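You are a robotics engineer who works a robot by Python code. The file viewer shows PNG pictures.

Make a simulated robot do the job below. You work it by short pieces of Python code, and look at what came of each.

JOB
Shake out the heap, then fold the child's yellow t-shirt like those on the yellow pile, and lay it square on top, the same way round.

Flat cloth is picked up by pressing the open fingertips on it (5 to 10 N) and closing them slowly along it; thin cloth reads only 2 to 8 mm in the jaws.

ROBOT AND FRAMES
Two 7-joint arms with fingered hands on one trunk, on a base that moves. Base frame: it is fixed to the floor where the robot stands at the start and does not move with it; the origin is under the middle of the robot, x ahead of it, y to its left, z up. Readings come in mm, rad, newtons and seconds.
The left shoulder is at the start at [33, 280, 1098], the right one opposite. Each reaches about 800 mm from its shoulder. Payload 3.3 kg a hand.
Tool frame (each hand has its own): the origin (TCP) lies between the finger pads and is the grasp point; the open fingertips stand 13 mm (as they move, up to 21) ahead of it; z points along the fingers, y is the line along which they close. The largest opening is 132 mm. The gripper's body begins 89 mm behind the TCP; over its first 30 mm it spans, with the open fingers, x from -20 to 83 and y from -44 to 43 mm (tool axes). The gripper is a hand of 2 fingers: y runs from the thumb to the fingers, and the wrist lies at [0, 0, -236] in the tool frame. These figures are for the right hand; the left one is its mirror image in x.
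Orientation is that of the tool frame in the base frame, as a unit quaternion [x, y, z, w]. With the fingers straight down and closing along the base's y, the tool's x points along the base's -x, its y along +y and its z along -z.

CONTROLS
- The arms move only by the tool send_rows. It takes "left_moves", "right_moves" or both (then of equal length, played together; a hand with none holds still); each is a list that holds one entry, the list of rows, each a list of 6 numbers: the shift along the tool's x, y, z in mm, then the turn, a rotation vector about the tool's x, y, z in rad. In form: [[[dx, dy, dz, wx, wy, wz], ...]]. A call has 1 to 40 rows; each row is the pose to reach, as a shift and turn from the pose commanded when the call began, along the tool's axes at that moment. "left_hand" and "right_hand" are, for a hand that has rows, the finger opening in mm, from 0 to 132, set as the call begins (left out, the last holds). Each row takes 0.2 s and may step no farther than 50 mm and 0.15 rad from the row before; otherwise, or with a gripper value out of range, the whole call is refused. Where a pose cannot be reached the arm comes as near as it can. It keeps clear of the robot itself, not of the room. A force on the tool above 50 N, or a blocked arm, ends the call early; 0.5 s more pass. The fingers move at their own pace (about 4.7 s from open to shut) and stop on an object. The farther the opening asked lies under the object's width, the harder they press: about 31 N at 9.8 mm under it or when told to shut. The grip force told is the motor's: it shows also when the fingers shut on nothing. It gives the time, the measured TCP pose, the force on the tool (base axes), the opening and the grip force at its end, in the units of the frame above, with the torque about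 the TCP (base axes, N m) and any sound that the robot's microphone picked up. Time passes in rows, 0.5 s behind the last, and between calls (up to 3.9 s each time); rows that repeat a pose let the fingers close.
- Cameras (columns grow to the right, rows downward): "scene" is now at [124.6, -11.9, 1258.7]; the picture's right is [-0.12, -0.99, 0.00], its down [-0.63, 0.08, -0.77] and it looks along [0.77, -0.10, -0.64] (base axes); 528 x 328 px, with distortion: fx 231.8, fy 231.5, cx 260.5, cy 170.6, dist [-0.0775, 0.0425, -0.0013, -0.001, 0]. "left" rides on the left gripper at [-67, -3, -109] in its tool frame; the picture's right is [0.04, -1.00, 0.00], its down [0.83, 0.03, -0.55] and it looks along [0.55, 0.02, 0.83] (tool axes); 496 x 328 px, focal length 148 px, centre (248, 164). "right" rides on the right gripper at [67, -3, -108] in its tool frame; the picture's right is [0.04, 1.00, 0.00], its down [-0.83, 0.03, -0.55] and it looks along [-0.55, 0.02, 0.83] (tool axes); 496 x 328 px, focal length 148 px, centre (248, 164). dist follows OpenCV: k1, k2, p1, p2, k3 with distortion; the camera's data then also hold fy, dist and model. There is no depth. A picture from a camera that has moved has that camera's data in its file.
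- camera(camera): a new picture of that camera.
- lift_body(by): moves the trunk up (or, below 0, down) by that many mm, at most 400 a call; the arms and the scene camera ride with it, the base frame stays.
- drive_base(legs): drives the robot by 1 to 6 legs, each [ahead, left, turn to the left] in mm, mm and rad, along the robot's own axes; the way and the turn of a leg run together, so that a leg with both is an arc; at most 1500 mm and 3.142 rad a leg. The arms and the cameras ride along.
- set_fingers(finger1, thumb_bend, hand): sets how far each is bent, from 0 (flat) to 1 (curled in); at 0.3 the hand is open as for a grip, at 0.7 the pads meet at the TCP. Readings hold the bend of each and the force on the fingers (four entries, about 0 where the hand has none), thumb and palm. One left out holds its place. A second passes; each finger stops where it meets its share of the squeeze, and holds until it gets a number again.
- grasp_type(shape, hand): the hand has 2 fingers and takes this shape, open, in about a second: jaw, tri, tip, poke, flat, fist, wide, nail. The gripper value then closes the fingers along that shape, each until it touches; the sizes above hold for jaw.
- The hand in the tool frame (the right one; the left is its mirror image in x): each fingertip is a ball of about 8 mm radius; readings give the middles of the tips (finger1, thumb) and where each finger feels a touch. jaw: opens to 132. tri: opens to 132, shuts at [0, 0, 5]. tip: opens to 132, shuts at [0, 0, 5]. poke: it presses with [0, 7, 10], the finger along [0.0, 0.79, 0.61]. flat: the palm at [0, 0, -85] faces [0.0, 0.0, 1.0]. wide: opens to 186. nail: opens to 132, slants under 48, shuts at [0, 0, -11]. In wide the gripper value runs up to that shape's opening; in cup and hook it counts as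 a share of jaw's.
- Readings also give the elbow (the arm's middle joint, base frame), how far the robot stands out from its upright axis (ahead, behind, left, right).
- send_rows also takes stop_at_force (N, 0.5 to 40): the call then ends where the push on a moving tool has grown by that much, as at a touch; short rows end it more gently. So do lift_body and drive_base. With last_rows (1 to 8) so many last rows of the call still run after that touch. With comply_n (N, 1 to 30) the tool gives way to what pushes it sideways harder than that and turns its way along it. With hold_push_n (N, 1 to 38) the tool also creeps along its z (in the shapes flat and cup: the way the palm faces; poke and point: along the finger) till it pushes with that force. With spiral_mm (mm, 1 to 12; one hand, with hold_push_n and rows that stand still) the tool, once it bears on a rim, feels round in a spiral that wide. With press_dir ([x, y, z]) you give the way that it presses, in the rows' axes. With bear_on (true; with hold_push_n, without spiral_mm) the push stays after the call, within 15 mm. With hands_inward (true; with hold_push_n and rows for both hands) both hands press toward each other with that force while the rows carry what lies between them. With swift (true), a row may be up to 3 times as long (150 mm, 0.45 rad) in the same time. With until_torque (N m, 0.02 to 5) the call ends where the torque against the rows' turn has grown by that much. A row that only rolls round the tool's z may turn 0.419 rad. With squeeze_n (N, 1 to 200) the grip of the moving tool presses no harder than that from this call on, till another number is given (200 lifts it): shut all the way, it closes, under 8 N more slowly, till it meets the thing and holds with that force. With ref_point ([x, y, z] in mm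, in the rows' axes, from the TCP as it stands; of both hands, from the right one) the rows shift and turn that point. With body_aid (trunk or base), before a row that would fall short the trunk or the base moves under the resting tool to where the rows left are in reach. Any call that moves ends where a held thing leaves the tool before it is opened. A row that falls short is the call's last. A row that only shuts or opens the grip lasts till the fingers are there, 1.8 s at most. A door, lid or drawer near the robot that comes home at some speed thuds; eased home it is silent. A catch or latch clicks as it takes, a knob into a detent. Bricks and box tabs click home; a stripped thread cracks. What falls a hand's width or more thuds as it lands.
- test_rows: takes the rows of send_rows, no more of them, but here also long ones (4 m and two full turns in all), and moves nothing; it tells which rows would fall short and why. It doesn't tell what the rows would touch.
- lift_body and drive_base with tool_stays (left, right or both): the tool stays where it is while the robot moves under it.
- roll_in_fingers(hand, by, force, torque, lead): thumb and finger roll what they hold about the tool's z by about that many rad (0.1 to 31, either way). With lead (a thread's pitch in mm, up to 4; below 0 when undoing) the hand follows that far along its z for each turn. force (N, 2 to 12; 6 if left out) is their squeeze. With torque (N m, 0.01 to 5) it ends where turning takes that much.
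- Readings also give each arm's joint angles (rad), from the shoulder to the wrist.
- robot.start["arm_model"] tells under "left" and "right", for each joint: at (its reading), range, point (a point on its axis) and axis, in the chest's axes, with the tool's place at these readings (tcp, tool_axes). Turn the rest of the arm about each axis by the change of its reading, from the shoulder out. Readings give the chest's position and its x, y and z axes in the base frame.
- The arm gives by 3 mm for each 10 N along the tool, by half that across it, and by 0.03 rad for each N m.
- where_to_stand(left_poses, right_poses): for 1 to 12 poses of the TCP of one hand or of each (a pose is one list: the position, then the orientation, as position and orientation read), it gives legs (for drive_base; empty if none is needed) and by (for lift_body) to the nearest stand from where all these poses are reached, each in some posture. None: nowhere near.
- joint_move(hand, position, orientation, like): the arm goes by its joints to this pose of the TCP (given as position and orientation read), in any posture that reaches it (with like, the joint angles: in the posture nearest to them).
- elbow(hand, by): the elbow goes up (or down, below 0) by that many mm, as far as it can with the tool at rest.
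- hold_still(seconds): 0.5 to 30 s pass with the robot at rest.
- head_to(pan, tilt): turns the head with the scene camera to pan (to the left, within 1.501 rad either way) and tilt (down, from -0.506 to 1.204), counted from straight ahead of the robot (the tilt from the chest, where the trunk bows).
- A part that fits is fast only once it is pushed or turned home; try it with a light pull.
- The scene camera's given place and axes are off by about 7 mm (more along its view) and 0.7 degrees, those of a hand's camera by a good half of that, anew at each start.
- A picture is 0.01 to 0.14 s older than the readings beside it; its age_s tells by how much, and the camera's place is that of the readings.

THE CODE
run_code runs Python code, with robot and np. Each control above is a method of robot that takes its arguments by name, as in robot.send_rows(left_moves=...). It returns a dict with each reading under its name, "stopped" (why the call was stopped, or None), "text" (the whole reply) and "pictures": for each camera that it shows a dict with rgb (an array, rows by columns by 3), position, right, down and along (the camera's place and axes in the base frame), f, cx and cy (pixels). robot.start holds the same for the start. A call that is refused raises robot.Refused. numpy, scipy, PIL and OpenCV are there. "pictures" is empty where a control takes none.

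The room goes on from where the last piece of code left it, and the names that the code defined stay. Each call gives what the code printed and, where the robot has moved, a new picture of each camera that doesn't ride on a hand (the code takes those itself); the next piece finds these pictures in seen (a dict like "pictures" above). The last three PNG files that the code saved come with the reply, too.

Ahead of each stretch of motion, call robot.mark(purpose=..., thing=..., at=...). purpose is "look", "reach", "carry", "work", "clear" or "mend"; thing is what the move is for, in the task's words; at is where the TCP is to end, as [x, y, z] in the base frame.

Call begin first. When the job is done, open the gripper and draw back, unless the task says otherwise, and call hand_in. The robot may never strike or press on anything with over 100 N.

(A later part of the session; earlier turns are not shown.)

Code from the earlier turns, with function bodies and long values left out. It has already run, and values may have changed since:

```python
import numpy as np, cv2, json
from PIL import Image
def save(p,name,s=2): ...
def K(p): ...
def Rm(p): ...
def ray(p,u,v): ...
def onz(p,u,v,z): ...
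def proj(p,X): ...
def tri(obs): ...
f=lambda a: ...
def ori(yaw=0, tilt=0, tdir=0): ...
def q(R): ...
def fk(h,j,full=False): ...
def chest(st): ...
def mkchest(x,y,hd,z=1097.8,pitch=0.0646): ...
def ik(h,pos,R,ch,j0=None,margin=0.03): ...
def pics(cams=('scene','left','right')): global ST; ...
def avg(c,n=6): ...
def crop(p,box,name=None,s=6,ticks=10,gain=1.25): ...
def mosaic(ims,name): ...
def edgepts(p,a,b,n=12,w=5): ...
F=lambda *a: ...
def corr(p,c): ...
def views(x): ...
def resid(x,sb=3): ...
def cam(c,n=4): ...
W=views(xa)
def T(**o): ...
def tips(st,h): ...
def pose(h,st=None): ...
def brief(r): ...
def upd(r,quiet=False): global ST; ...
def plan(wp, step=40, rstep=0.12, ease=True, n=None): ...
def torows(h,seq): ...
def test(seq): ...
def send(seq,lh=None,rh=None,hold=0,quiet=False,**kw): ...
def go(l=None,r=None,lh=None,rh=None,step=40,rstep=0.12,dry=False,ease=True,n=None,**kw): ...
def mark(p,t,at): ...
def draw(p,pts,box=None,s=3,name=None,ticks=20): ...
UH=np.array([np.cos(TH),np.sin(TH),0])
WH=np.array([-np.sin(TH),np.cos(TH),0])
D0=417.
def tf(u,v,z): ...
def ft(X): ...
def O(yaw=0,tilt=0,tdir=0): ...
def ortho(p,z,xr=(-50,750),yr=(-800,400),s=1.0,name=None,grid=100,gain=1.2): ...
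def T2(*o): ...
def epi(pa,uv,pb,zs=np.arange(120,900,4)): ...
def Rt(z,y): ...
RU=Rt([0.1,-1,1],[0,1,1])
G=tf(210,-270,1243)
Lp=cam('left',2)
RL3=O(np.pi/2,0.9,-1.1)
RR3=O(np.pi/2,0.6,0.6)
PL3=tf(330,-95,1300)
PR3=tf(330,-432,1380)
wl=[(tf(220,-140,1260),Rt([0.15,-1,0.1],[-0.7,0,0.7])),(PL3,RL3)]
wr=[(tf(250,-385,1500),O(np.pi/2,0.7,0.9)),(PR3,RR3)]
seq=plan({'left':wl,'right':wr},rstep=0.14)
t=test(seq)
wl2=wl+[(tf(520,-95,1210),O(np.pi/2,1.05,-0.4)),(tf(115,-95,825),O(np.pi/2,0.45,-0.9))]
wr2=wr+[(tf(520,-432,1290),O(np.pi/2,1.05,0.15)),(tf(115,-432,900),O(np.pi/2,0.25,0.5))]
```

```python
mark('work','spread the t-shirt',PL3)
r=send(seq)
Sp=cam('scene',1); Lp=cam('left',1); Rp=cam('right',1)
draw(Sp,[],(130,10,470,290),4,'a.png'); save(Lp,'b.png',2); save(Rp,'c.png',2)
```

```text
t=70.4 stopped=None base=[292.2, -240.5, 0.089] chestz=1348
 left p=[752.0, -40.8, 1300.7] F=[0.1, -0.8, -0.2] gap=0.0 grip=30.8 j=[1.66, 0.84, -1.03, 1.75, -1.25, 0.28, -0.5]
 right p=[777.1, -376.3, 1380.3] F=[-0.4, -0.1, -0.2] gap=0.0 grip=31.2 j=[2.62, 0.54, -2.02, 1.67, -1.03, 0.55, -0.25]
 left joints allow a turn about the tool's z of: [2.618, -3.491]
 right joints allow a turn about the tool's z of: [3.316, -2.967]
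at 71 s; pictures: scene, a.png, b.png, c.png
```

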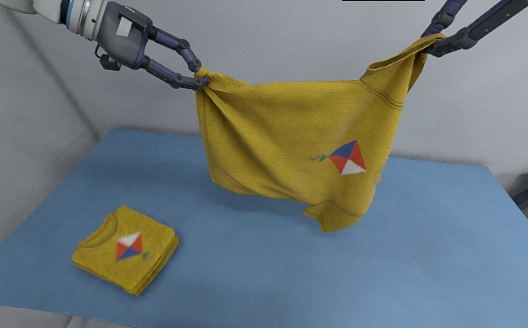

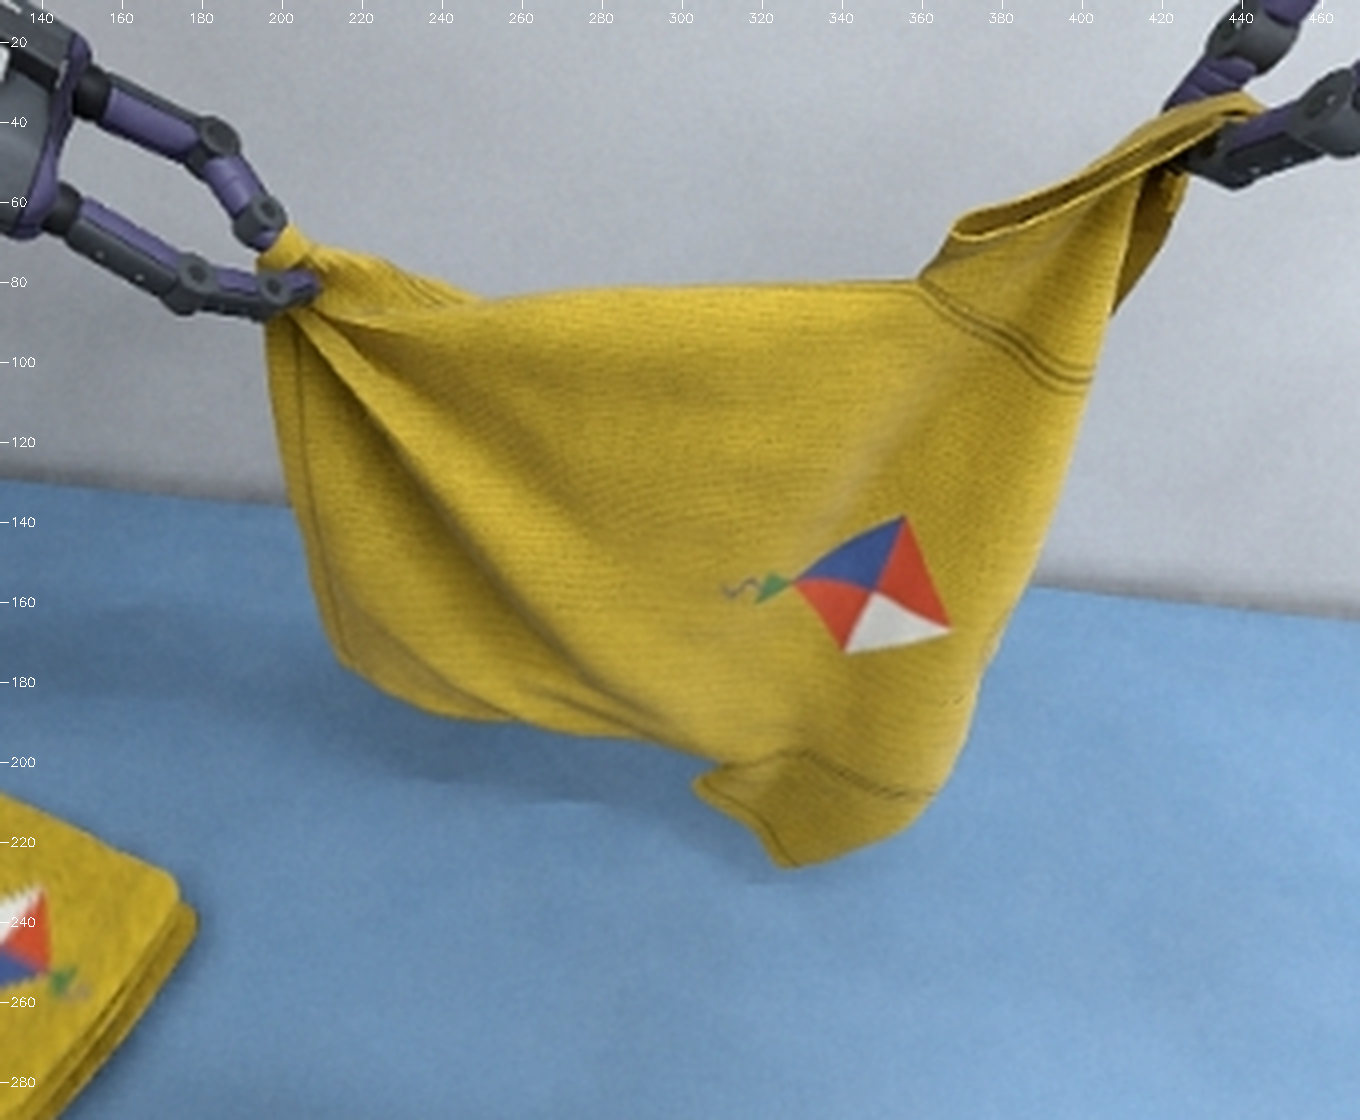

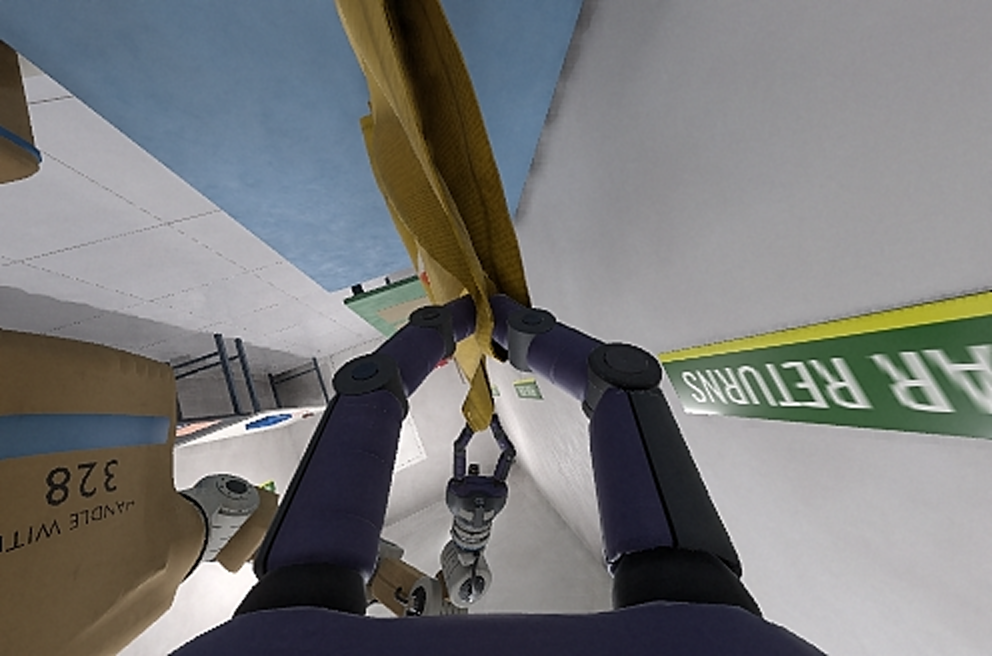

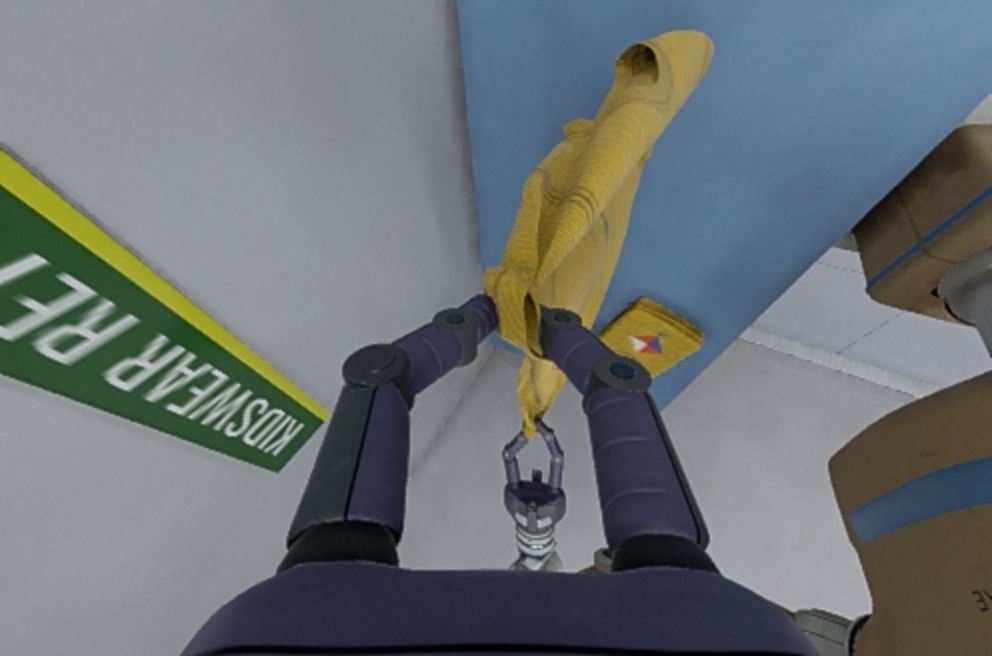

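```python
def vert(p,u,zr=(820,1450),yr=(-600,0),s=1.6,name=None,grid=50):
    zs=np.arange(zr[1],zr[0],-1/s); ys=np.arange(yr[1],yr[0],-1/s); YY,ZZ=np.meshgrid(ys,zs)
    X=(u+D0)*UH+YY.ravel()[:,None]*WH+ZZ.ravel()[:,None]*np.array([0,0,1.])
    uv=proj(p,X).astype(np.float32); im=np.ascontiguousarray(cv2.remap(p['rgb'],uv[:,0].reshape(YY.shape),uv[:,1].reshape(YY.shape),cv2.INTER_CUBIC)); ov=im.copy()
    for z in range(int(np.ceil(zr[0]/grid)*grid),zr[1],grid):
        r=int((zr[1]-z)*s); cv2.line(ov,(0,r),(im.shape[1],r),(255,255,255),1)
        for I in(im,ov): cv2.putText(I,str(z),(2,r-2),0,0.45,(255,0,0),1)
    for y in range(int(np.ceil(yr[0]/grid)*grid),yr[1]+1,grid):
        c=int((yr[1]-y)*s); cv2.line(ov,(c,0),(c,im.shape[0]),(255,255,255),1)
        for I in(im,ov): cv2.putText(I,str(y),(c+2,12),0,0.45,(255,0,0),1)
    im=cv2.addWeighted(im,0.75,ov,0.25,0)
    if name: Image.fromarray(im).save(name)
    return im
Sp=cam('scene',1); Rp=cam('right',1); Lp=cam('left',1)
vert(Sp,325,name='a.png'); crop(Rp,(225,5,370,230),'b.png',6)
```

```text
at 74 s; pictures: a.png, b.png
```

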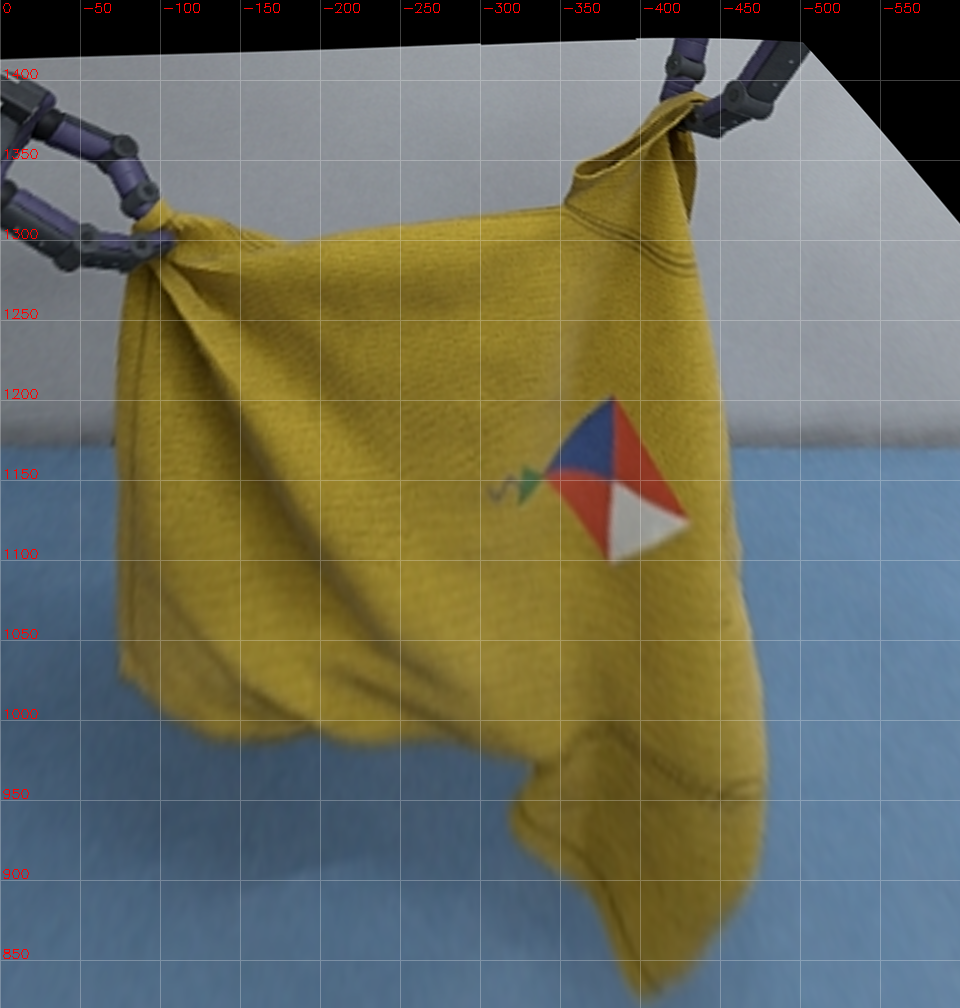

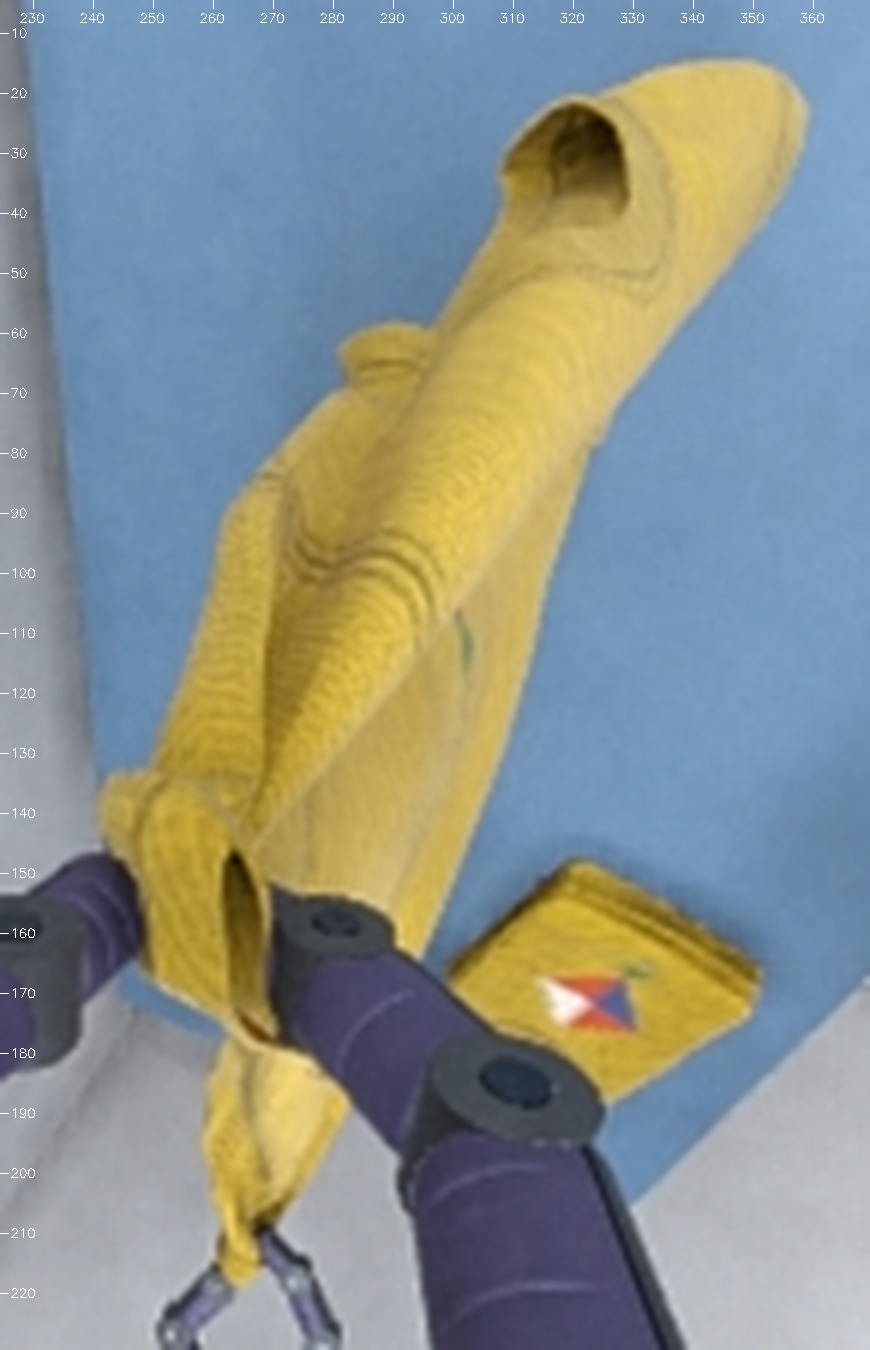

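```python
h2=np.pi/2
wl=[(tf(525,-95,1265),O(h2,1.1,-0.45)),(tf(445,-95,1090),O(h2,0.95,-0.5)),(tf(290,-95,955),O(h2,0.75,-0.7)),(tf(165,-95,865),O(h2,0.6,-0.9)),(tf(120,-95,835),O(h2,0.55,-1.0))]
wr=[(tf(540,-438,1310),O(h2,1.1,0.15)),(tf(390,-433,1145),O(h2,0.85,0.2)),(tf(230,-432,1010),O(h2,0.55,0.4)),(tf(85,-431,890),O(h2,0.3,1.0)),(tf(20,-430,838),O(h2,0.25,1.6))]
seq=plan({'left':wl,'right':wr},step=36); t=test(seq)
print([round(np.linalg.norm(a[0]-b[0])) for a,b in zip(seq['left'],seq['right'])])
print([ft(a[0]).round().tolist() for a in seq['right']])
```

```text
TEST n=28: every row is in reach
left fingertips at the last pose, as now bent (base frame): [[537.0, -62.0, 828.0], [545.0, -59.0, 834.0]]
right fingertips at the last pose, as now bent (base frame): [[459.0, -396.0, 832.0], [474.0, -395.0, 833.0]]
[346, 347, 347, 347, 348, 347, 347, 346, 345, 344, 344, 345, 346, 347, 348, 348, 348, 347, 347, 347, 346, 346, 346, 346, 346, 347, 349, 350]
[[349.0, -432.0, 1379.0], [384.0, -433.0, 1376.0], [420.0, -434.0, 1370.0], [454.0, -435.0, 1363.0], [488.0, -436.0, 1353.0], [519.0, -437.0, 1338.0], [537.0, -438.0, 1321.0], [536.0, -438.0, 1297.0], [516.0, -437.0, 1267.0], [492.0, -436.0, 1241.0], [466.0, -435.0, 1216.0], [440.0, -434.0, 1192.0], [414.0, -434.0, 1168.0], [388.0, -433.0, 1143.0], [362.0, -432.0, 1119.0], [335.0, -432.0, 1096.0], [308.0, -432.0, 1074.0], [282.0, -432.0, 1052.0], [254.0, -432.0, 1030.0], [227.0, -432.0, 1007.0], [200.0, -432.0, 984.0], [172.0, -432.0, 962.0], [145.0, -432.0, 939.0], [117.0, -431.0, 916.0], [90.0, -431.0, 894.0], [62.0, -431.0, 871.0], [34.0, -430.0, 849.0], [20.0, -430.0, 838.0]]
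at 74 s; pictures: scene
```

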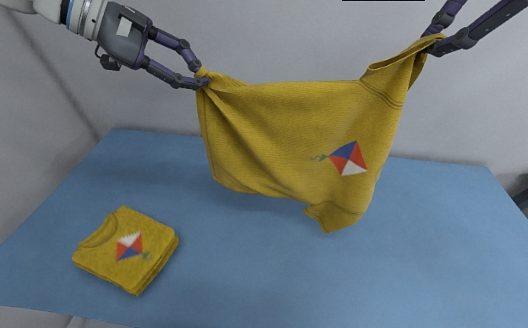

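```python
mark('work','lay the t-shirt flat, face down',wr[-1][0])
r=send(seq)
mark('look','the laid t-shirt',wr[-1][0])
r=upd(robot.head_to(pan=0.0,tilt=1.15),True)
Sp=cam('scene',4); Lp=cam('left',2); Rp=cam('right',2)
ortho(Sp,806,(-50,620),(-680,80),1.7,'a.png',50); save(Lp,'b.png',2); save(Rp,'c.png',2)
```

```text
t=81.1 stopped=None base=[292.2, -240.5, 0.089] chestz=1348
 left p=[541.9, -58.1, 835.7] F=[-0.1, -0.6, 0.1] gap=0.0 grip=31.1 j=[0.68, 0.88, -1.73, 1.97, -0.21, -0.59, -1.19]
 right p=[466.7, -396.5, 838.7] F=[-0.3, -0.1, -0.3] gap=0.0 grip=30.4 j=[1.06, 0.64, -2.16, 2.15, -0.62, -0.73, -0.41]
 left joints allow a turn about the tool's z of: [1.92, -5.061]
 right joints allow a turn about the tool's z of: [3.491, -2.618]
at 82 s; pictures: scene, a.png, b.png, c.png
```

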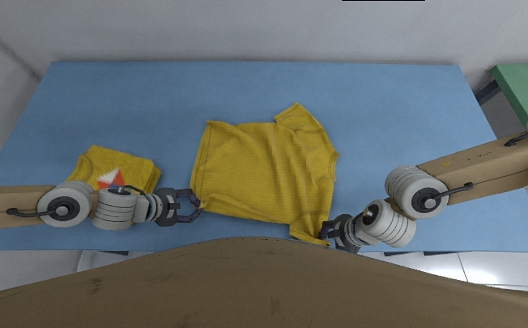

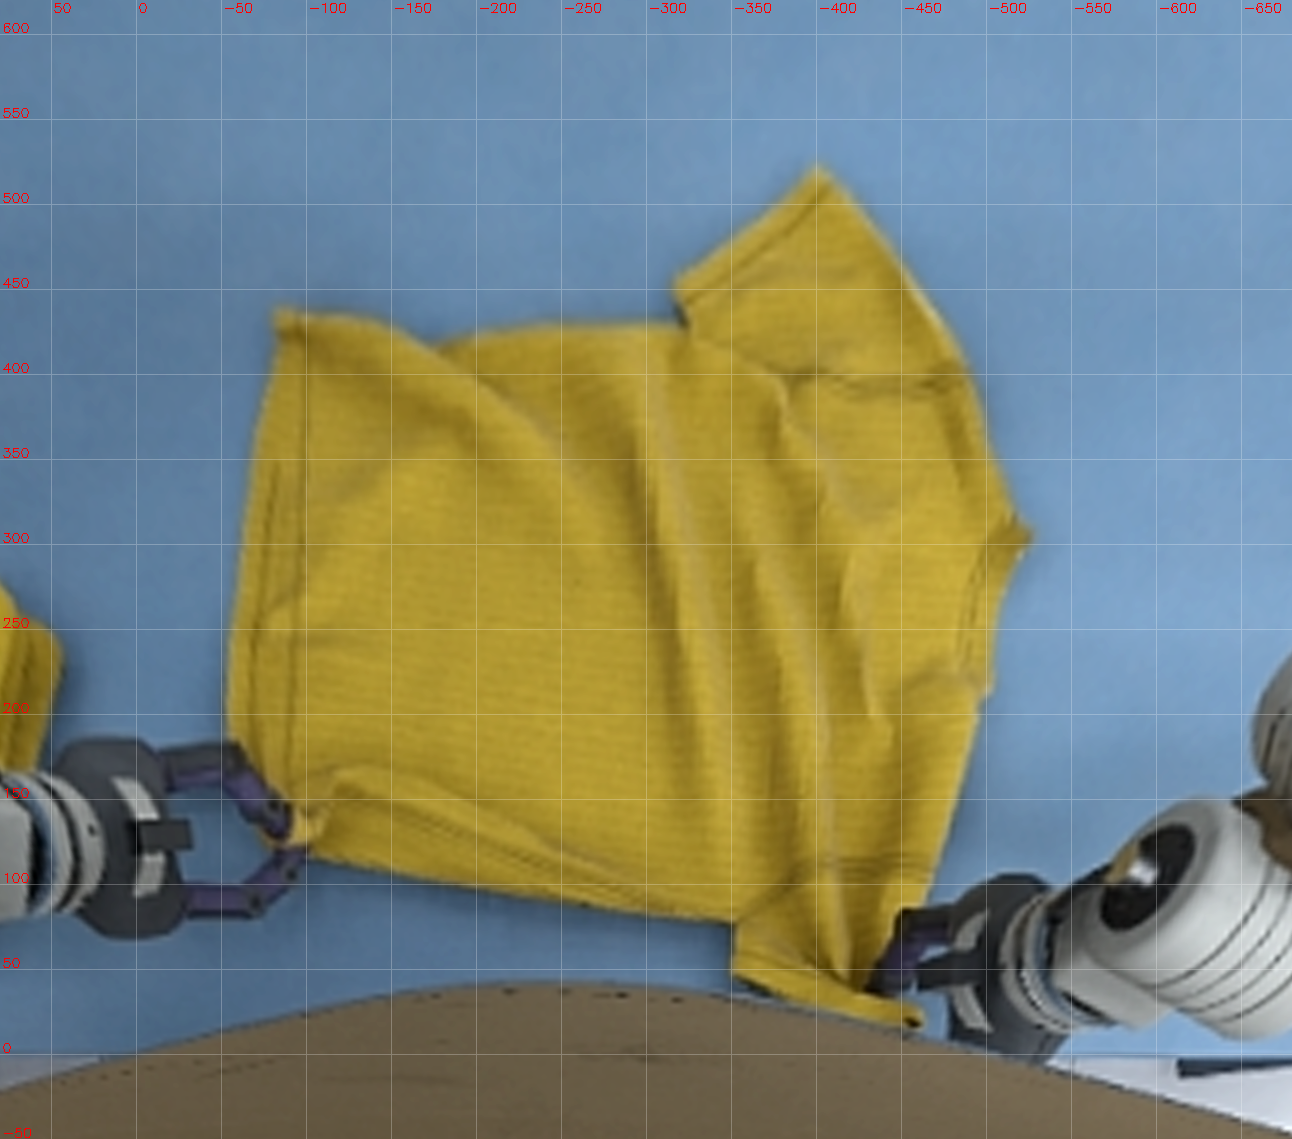

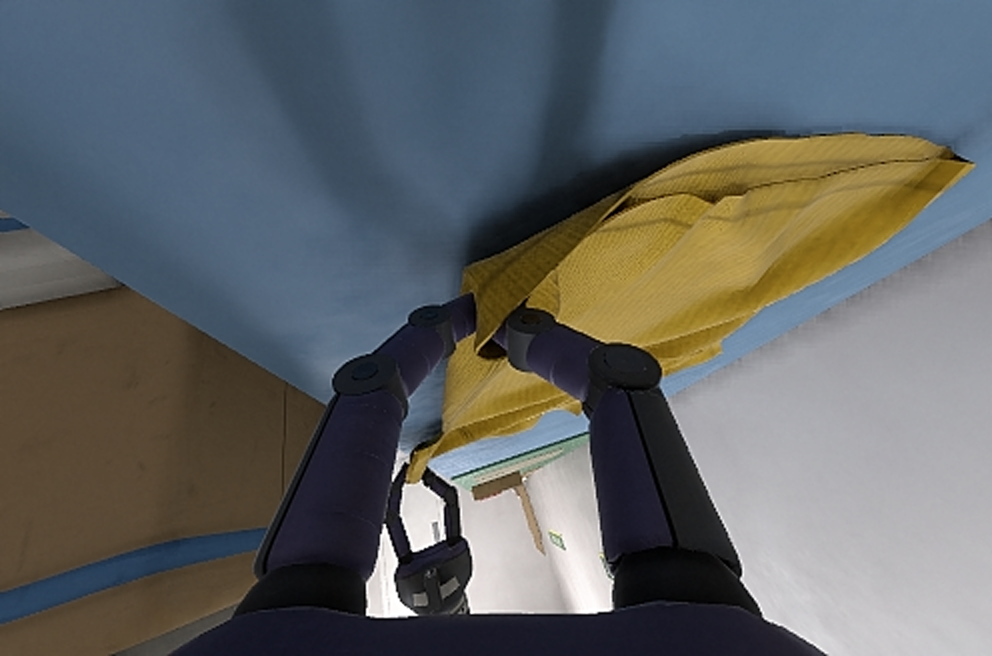

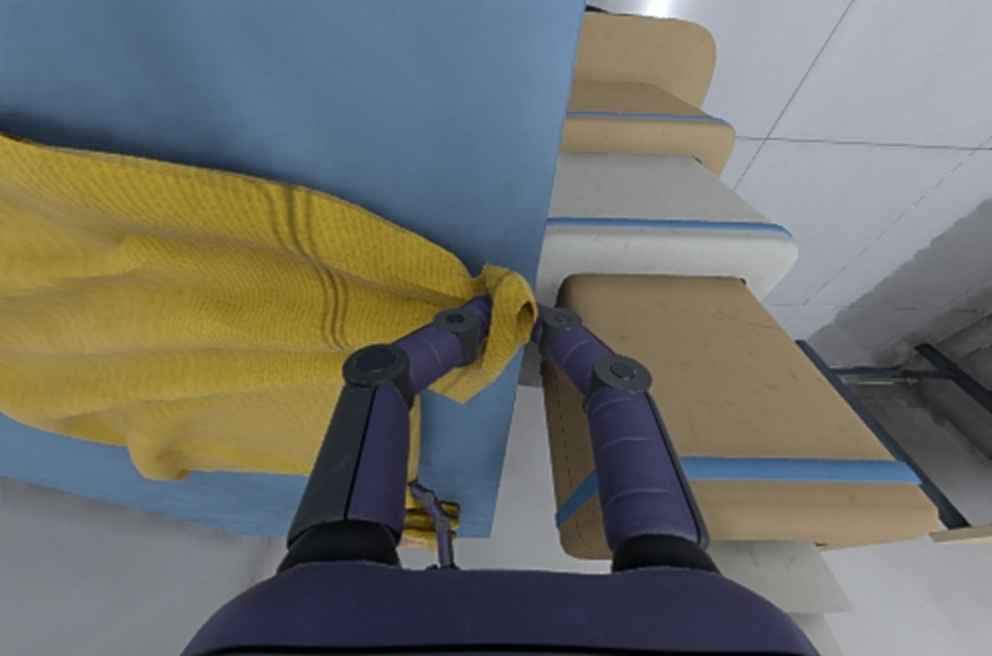

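```python
mark('work','draw the t-shirt flat',tf(-70,-412,838))
r=upd(robot.drive_base(legs=[[-90,20,0]]))
Sp=cam('scene',4); Lp=cam('left',2); Rp=cam('right',2)
ortho(Sp,806,(-130,520),(-680,80),1.7,'a.png',50); save(Lp,'b.png',2); save(Rp,'c.png',2)
print(ft(pose('left')[0]),ft(pose('right')[0]))
```

```text
t=84.0 stopped=None base=[204.0, -226.6, 0.084] chestz=1348
 left p=[451.9, -47.1, 835.6] F=[-0.3, 0.0, 0.3] gap=0.0 grip=31.4 j=[0.68, 0.88, -1.73, 1.97, -0.21, -0.58, -1.19]
 right p=[375.6, -385.2, 838.7] F=[-0.1, 0.8, 0.0] gap=0.0 grip=31.3 j=[1.06, 0.64, -2.16, 2.15, -0.62, -0.73, -0.41]
[ 30.3 -79.5 835.6] [ -70.1 -411.2  838.7]
at 84 s; pictures: scene, a.png, b.png, c.png
```

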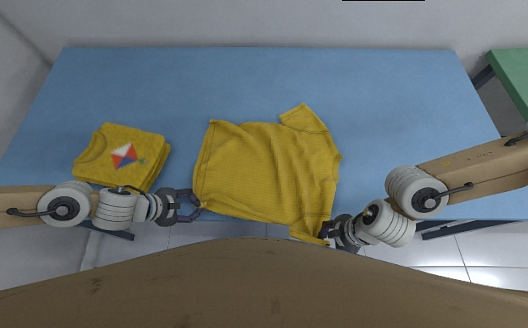

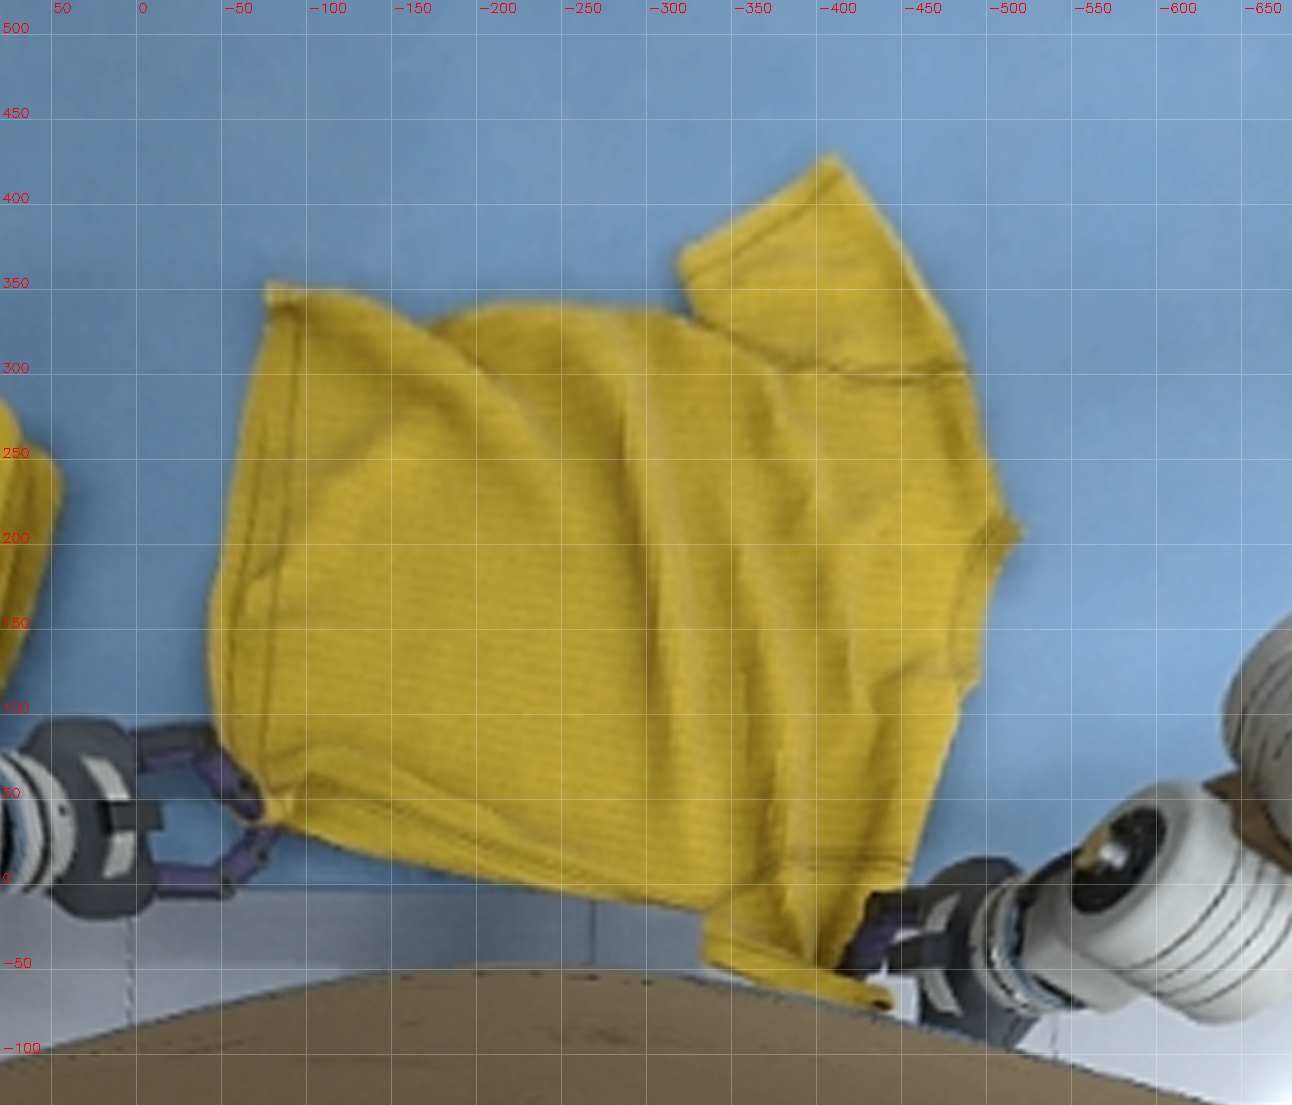

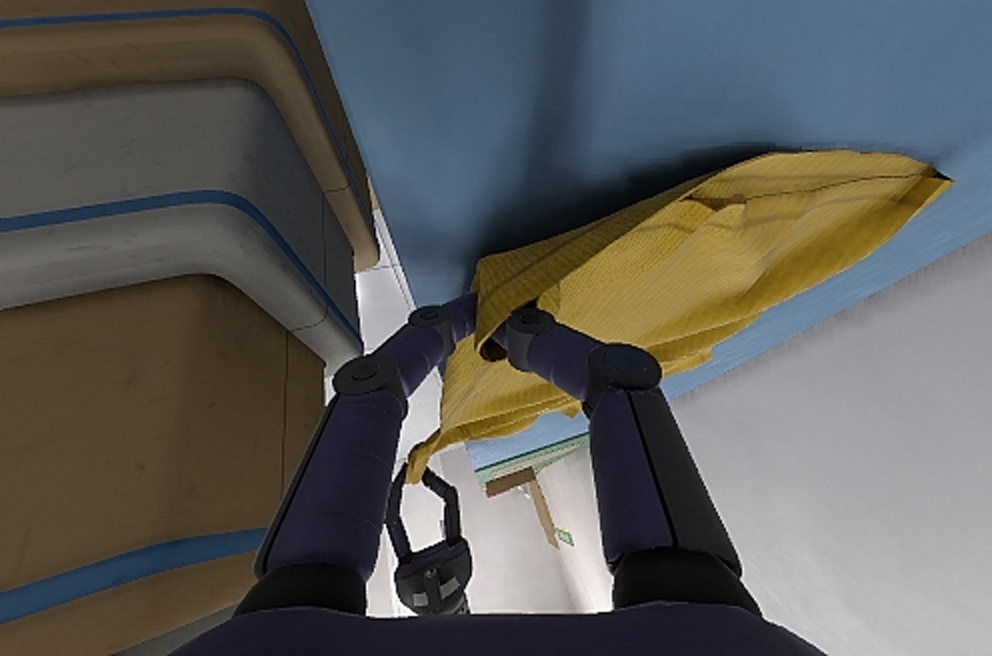

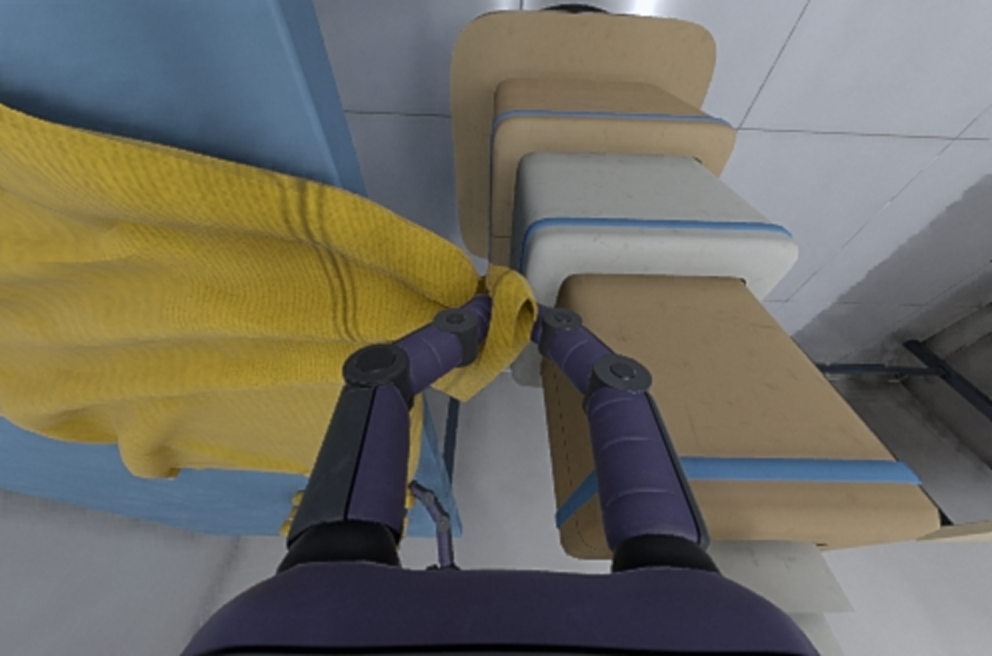

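```python
Sp=cam('scene',8)
mosaic([ortho(Sp,858,(40,360),(0,340),2.6,None,20),ortho(W['S'],858,(40,360),(0,340),2.6,None,20)],'a.png')
mosaic([ortho(W['L1'],858,(40,360),(0,340),2.6,None,20),ortho(W['S1'],858,(40,360),(0,340),2.6,None,20)],'b.png')
```

```text
at 84 s; pictures: a.png, b.png
```

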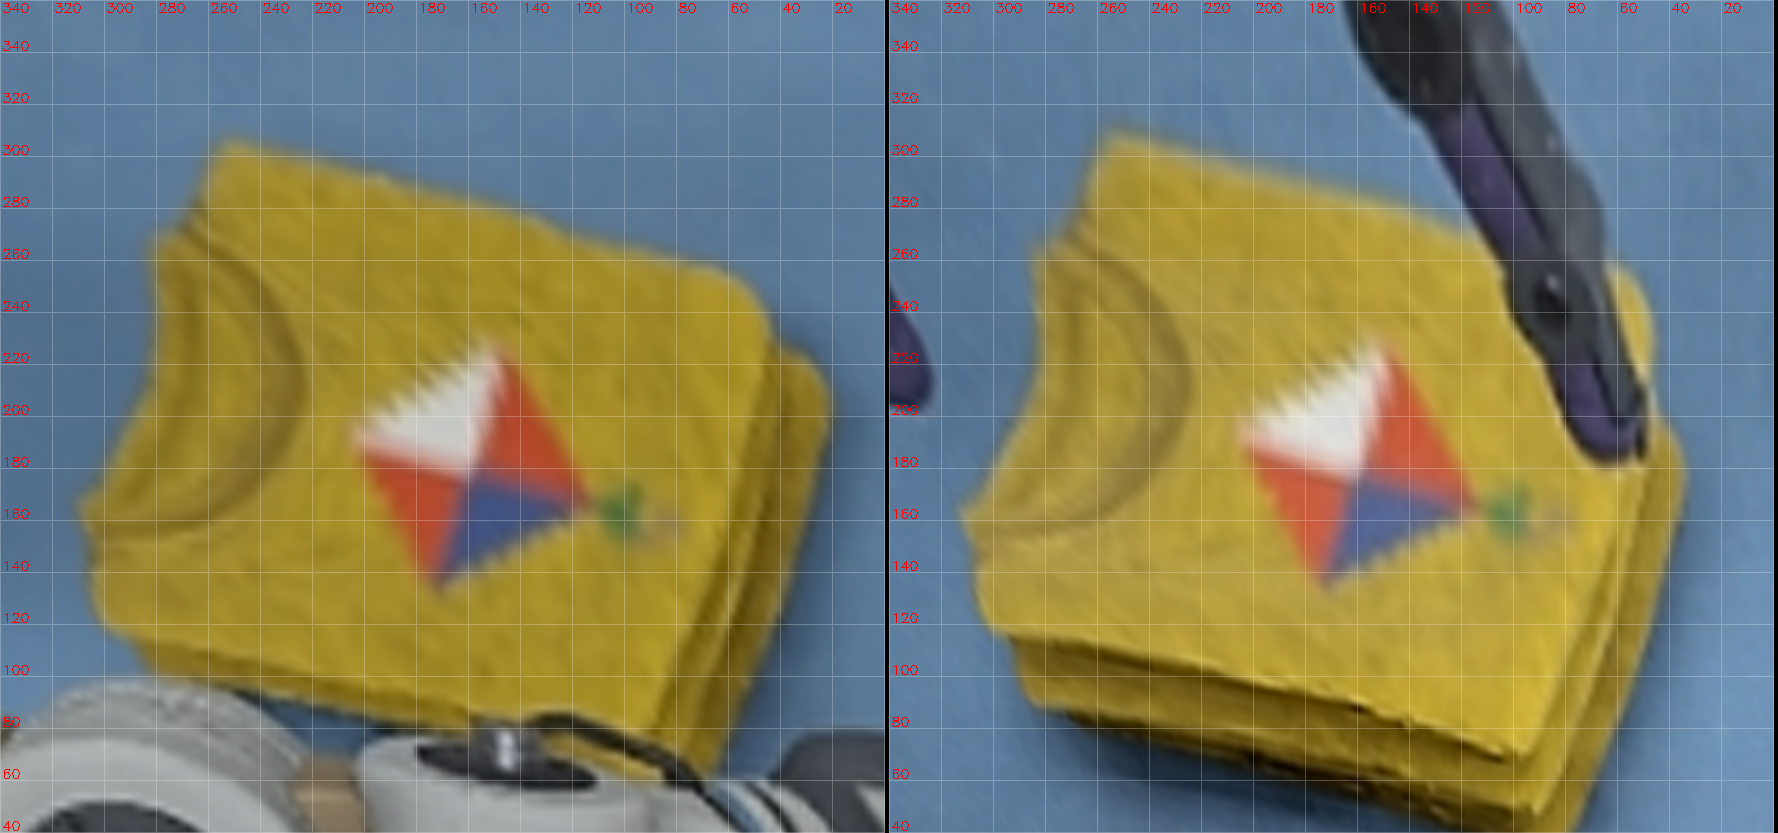

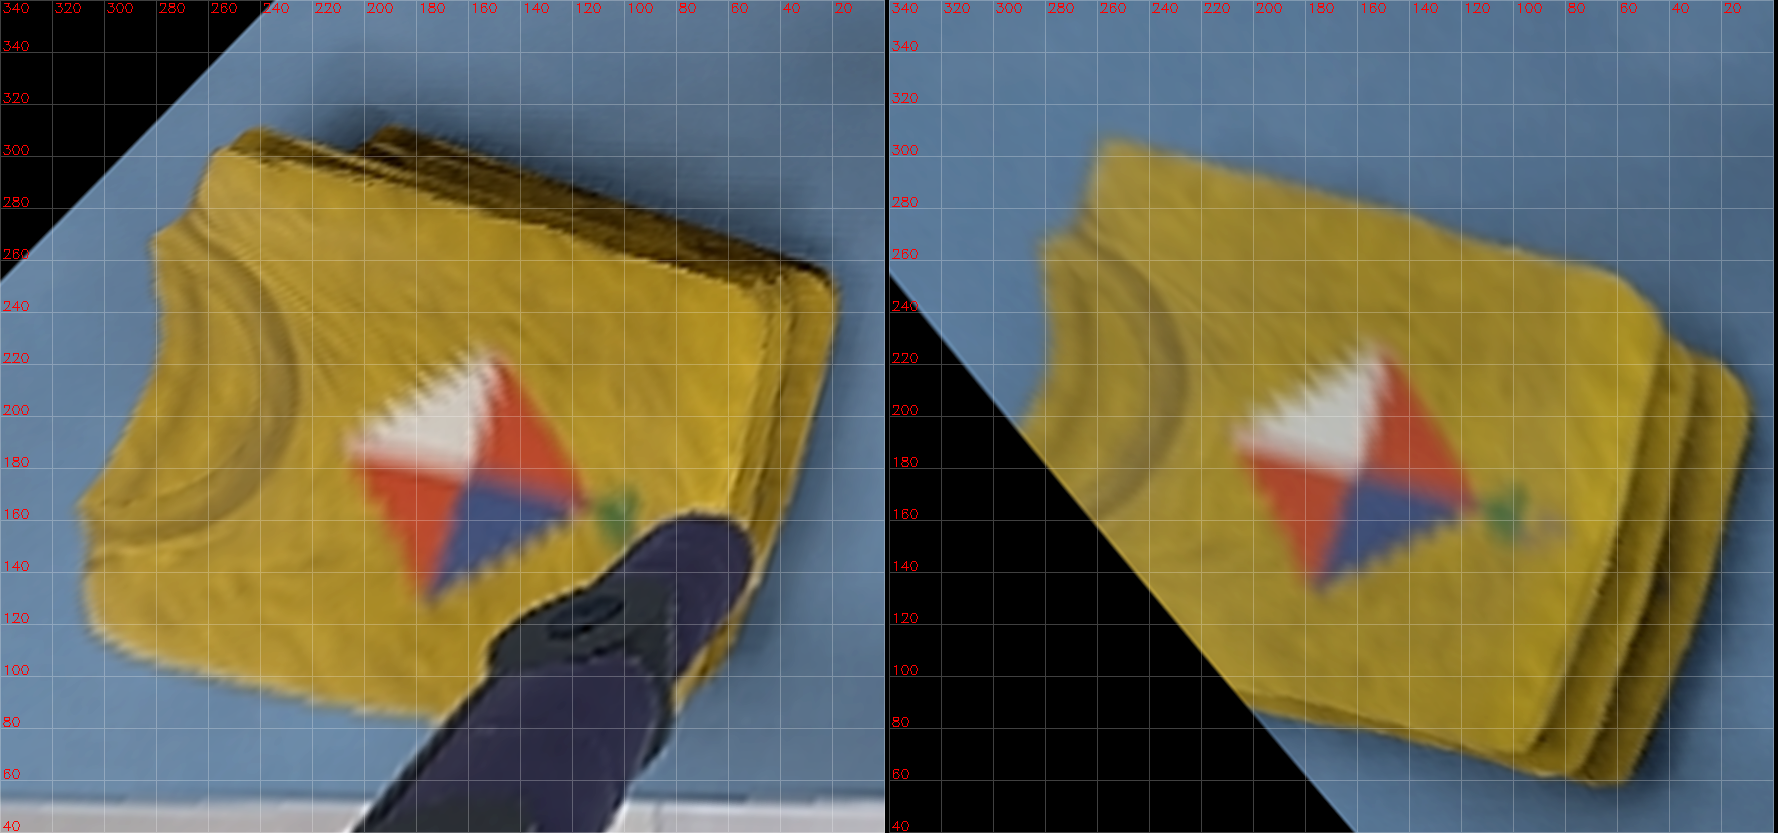

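```python
def uvz(h): return ft(pose(h)[0])
RRa=O(h2,0.2,1.6)
go(r=[(tf(-42,-411,890),RRa)],dry=True)
# after the drive, relative to the present base:
d=86
go(l=[(tf(118-d,-78,832),O(h2,0.5,-1.5)),(tf(118-d,-77,826),O(h2,0.5,-1.9))],r=[(tf(110-d,-412,895),O(h2,0.22,1.9)),(tf(193-d,-413,832),O(h2,0.28,2.2))],dry=True)
```

```text
TEST n=3: every row is in reach
right fingertips at the last pose, as now bent (base frame): [[395.0, -382.0, 884.0], [410.0, -382.0, 884.0]]
TEST n=7: every row is in reach
left fingertips at the last pose, as now bent (base frame): [[445.0, -49.0, 820.0], [455.0, -46.0, 823.0]]
right fingertips at the last pose, as now bent (base frame): [[543.0, -374.0, 827.0], [558.0, -373.0, 826.0]]
at 84 s; pictures: scene
```

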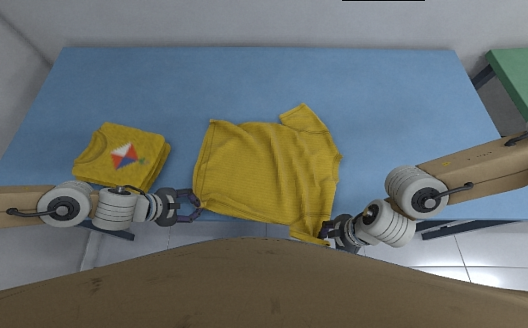

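```python
mark('work','fold the near side of the t-shirt',tf(193,-413,832))
r=go(r=[(tf(-42,-411,890),RRa)],quiet=True)
r=upd(robot.drive_base(legs=[[86,-1,0]]))
print(uvz('left'),uvz('right'))
wl=[(tf(118,-78,832),O(h2,0.5,-1.5)),(tf(118,-77,827),O(h2,0.5,-1.9))]; wr=[(tf(110,-412,895),O(h2,0.22,1.9)),(tf(190,-413,836),O(h2,0.28,2.2))]
t=go(l=wl,r=wr,step=28,dry=True)
if 'every row is in reach' in t['text']: r=go(l=wl,r=wr,step=28)
Sp=cam('scene',4); Lp=cam('left',2); Rp=cam('right',2)
ortho(Sp,810,(-50,500),(-680,80),1.8,'a.png',50); save(Lp,'b.png',2); save(Rp,'c.png',2)
```

```text
t=86.9 stopped=None base=[287.8, -219.3, 0.079] chestz=1348
 left p=[536.8, -41.0, 835.6] F=[0.1, -0.1, 0.3] gap=0.0 grip=30.8 j=[0.68, 0.88, -1.73, 1.97, -0.2, -0.59, -1.19]
 right p=[488.8, -377.1, 890.0] F=[-0.1, 0.4, -0.2] gap=0.0 grip=31.0 j=[1.27, 0.56, -2.1, 2.27, -0.92, -0.63, -0.07]
[115.5 -79.5 835.6] [  43.4 -411.3  890. ]
TEST n=8: every row is in reach
left fingertips at the last pose, as now bent (base frame): [[531.0, -43.0, 821.0], [540.0, -40.0, 824.0]]
right fingertips at the last pose, as now bent (base frame): [[625.0, -368.0, 831.0], [640.0, -367.0, 830.0]]
t=89.0 stopped=None base=[287.7, -219.3, 0.079] chestz=1348
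 left p=[538.2, -38.3, 827.6] F=[-0.3, -0.3, 0.5] gap=0.0 grip=30.9 j=[0.92, 0.69, -1.68, 1.62, -0.82, -0.07, -0.83]
 right p=[635.1, -368.5, 836.8] F=[-0.2, 0.2, 0.1] gap=0.0 grip=31.4 j=[1.26, 0.42, -2.03, 1.41, -0.85, 0.06, -0.57]
 left joints allow a turn about the tool's z of: [2.443, -4.189]
 right joints allow a turn about the tool's z of: [4.014, -2.618]
at 90 s; pictures: scene, a.png, b.png, c.png
```

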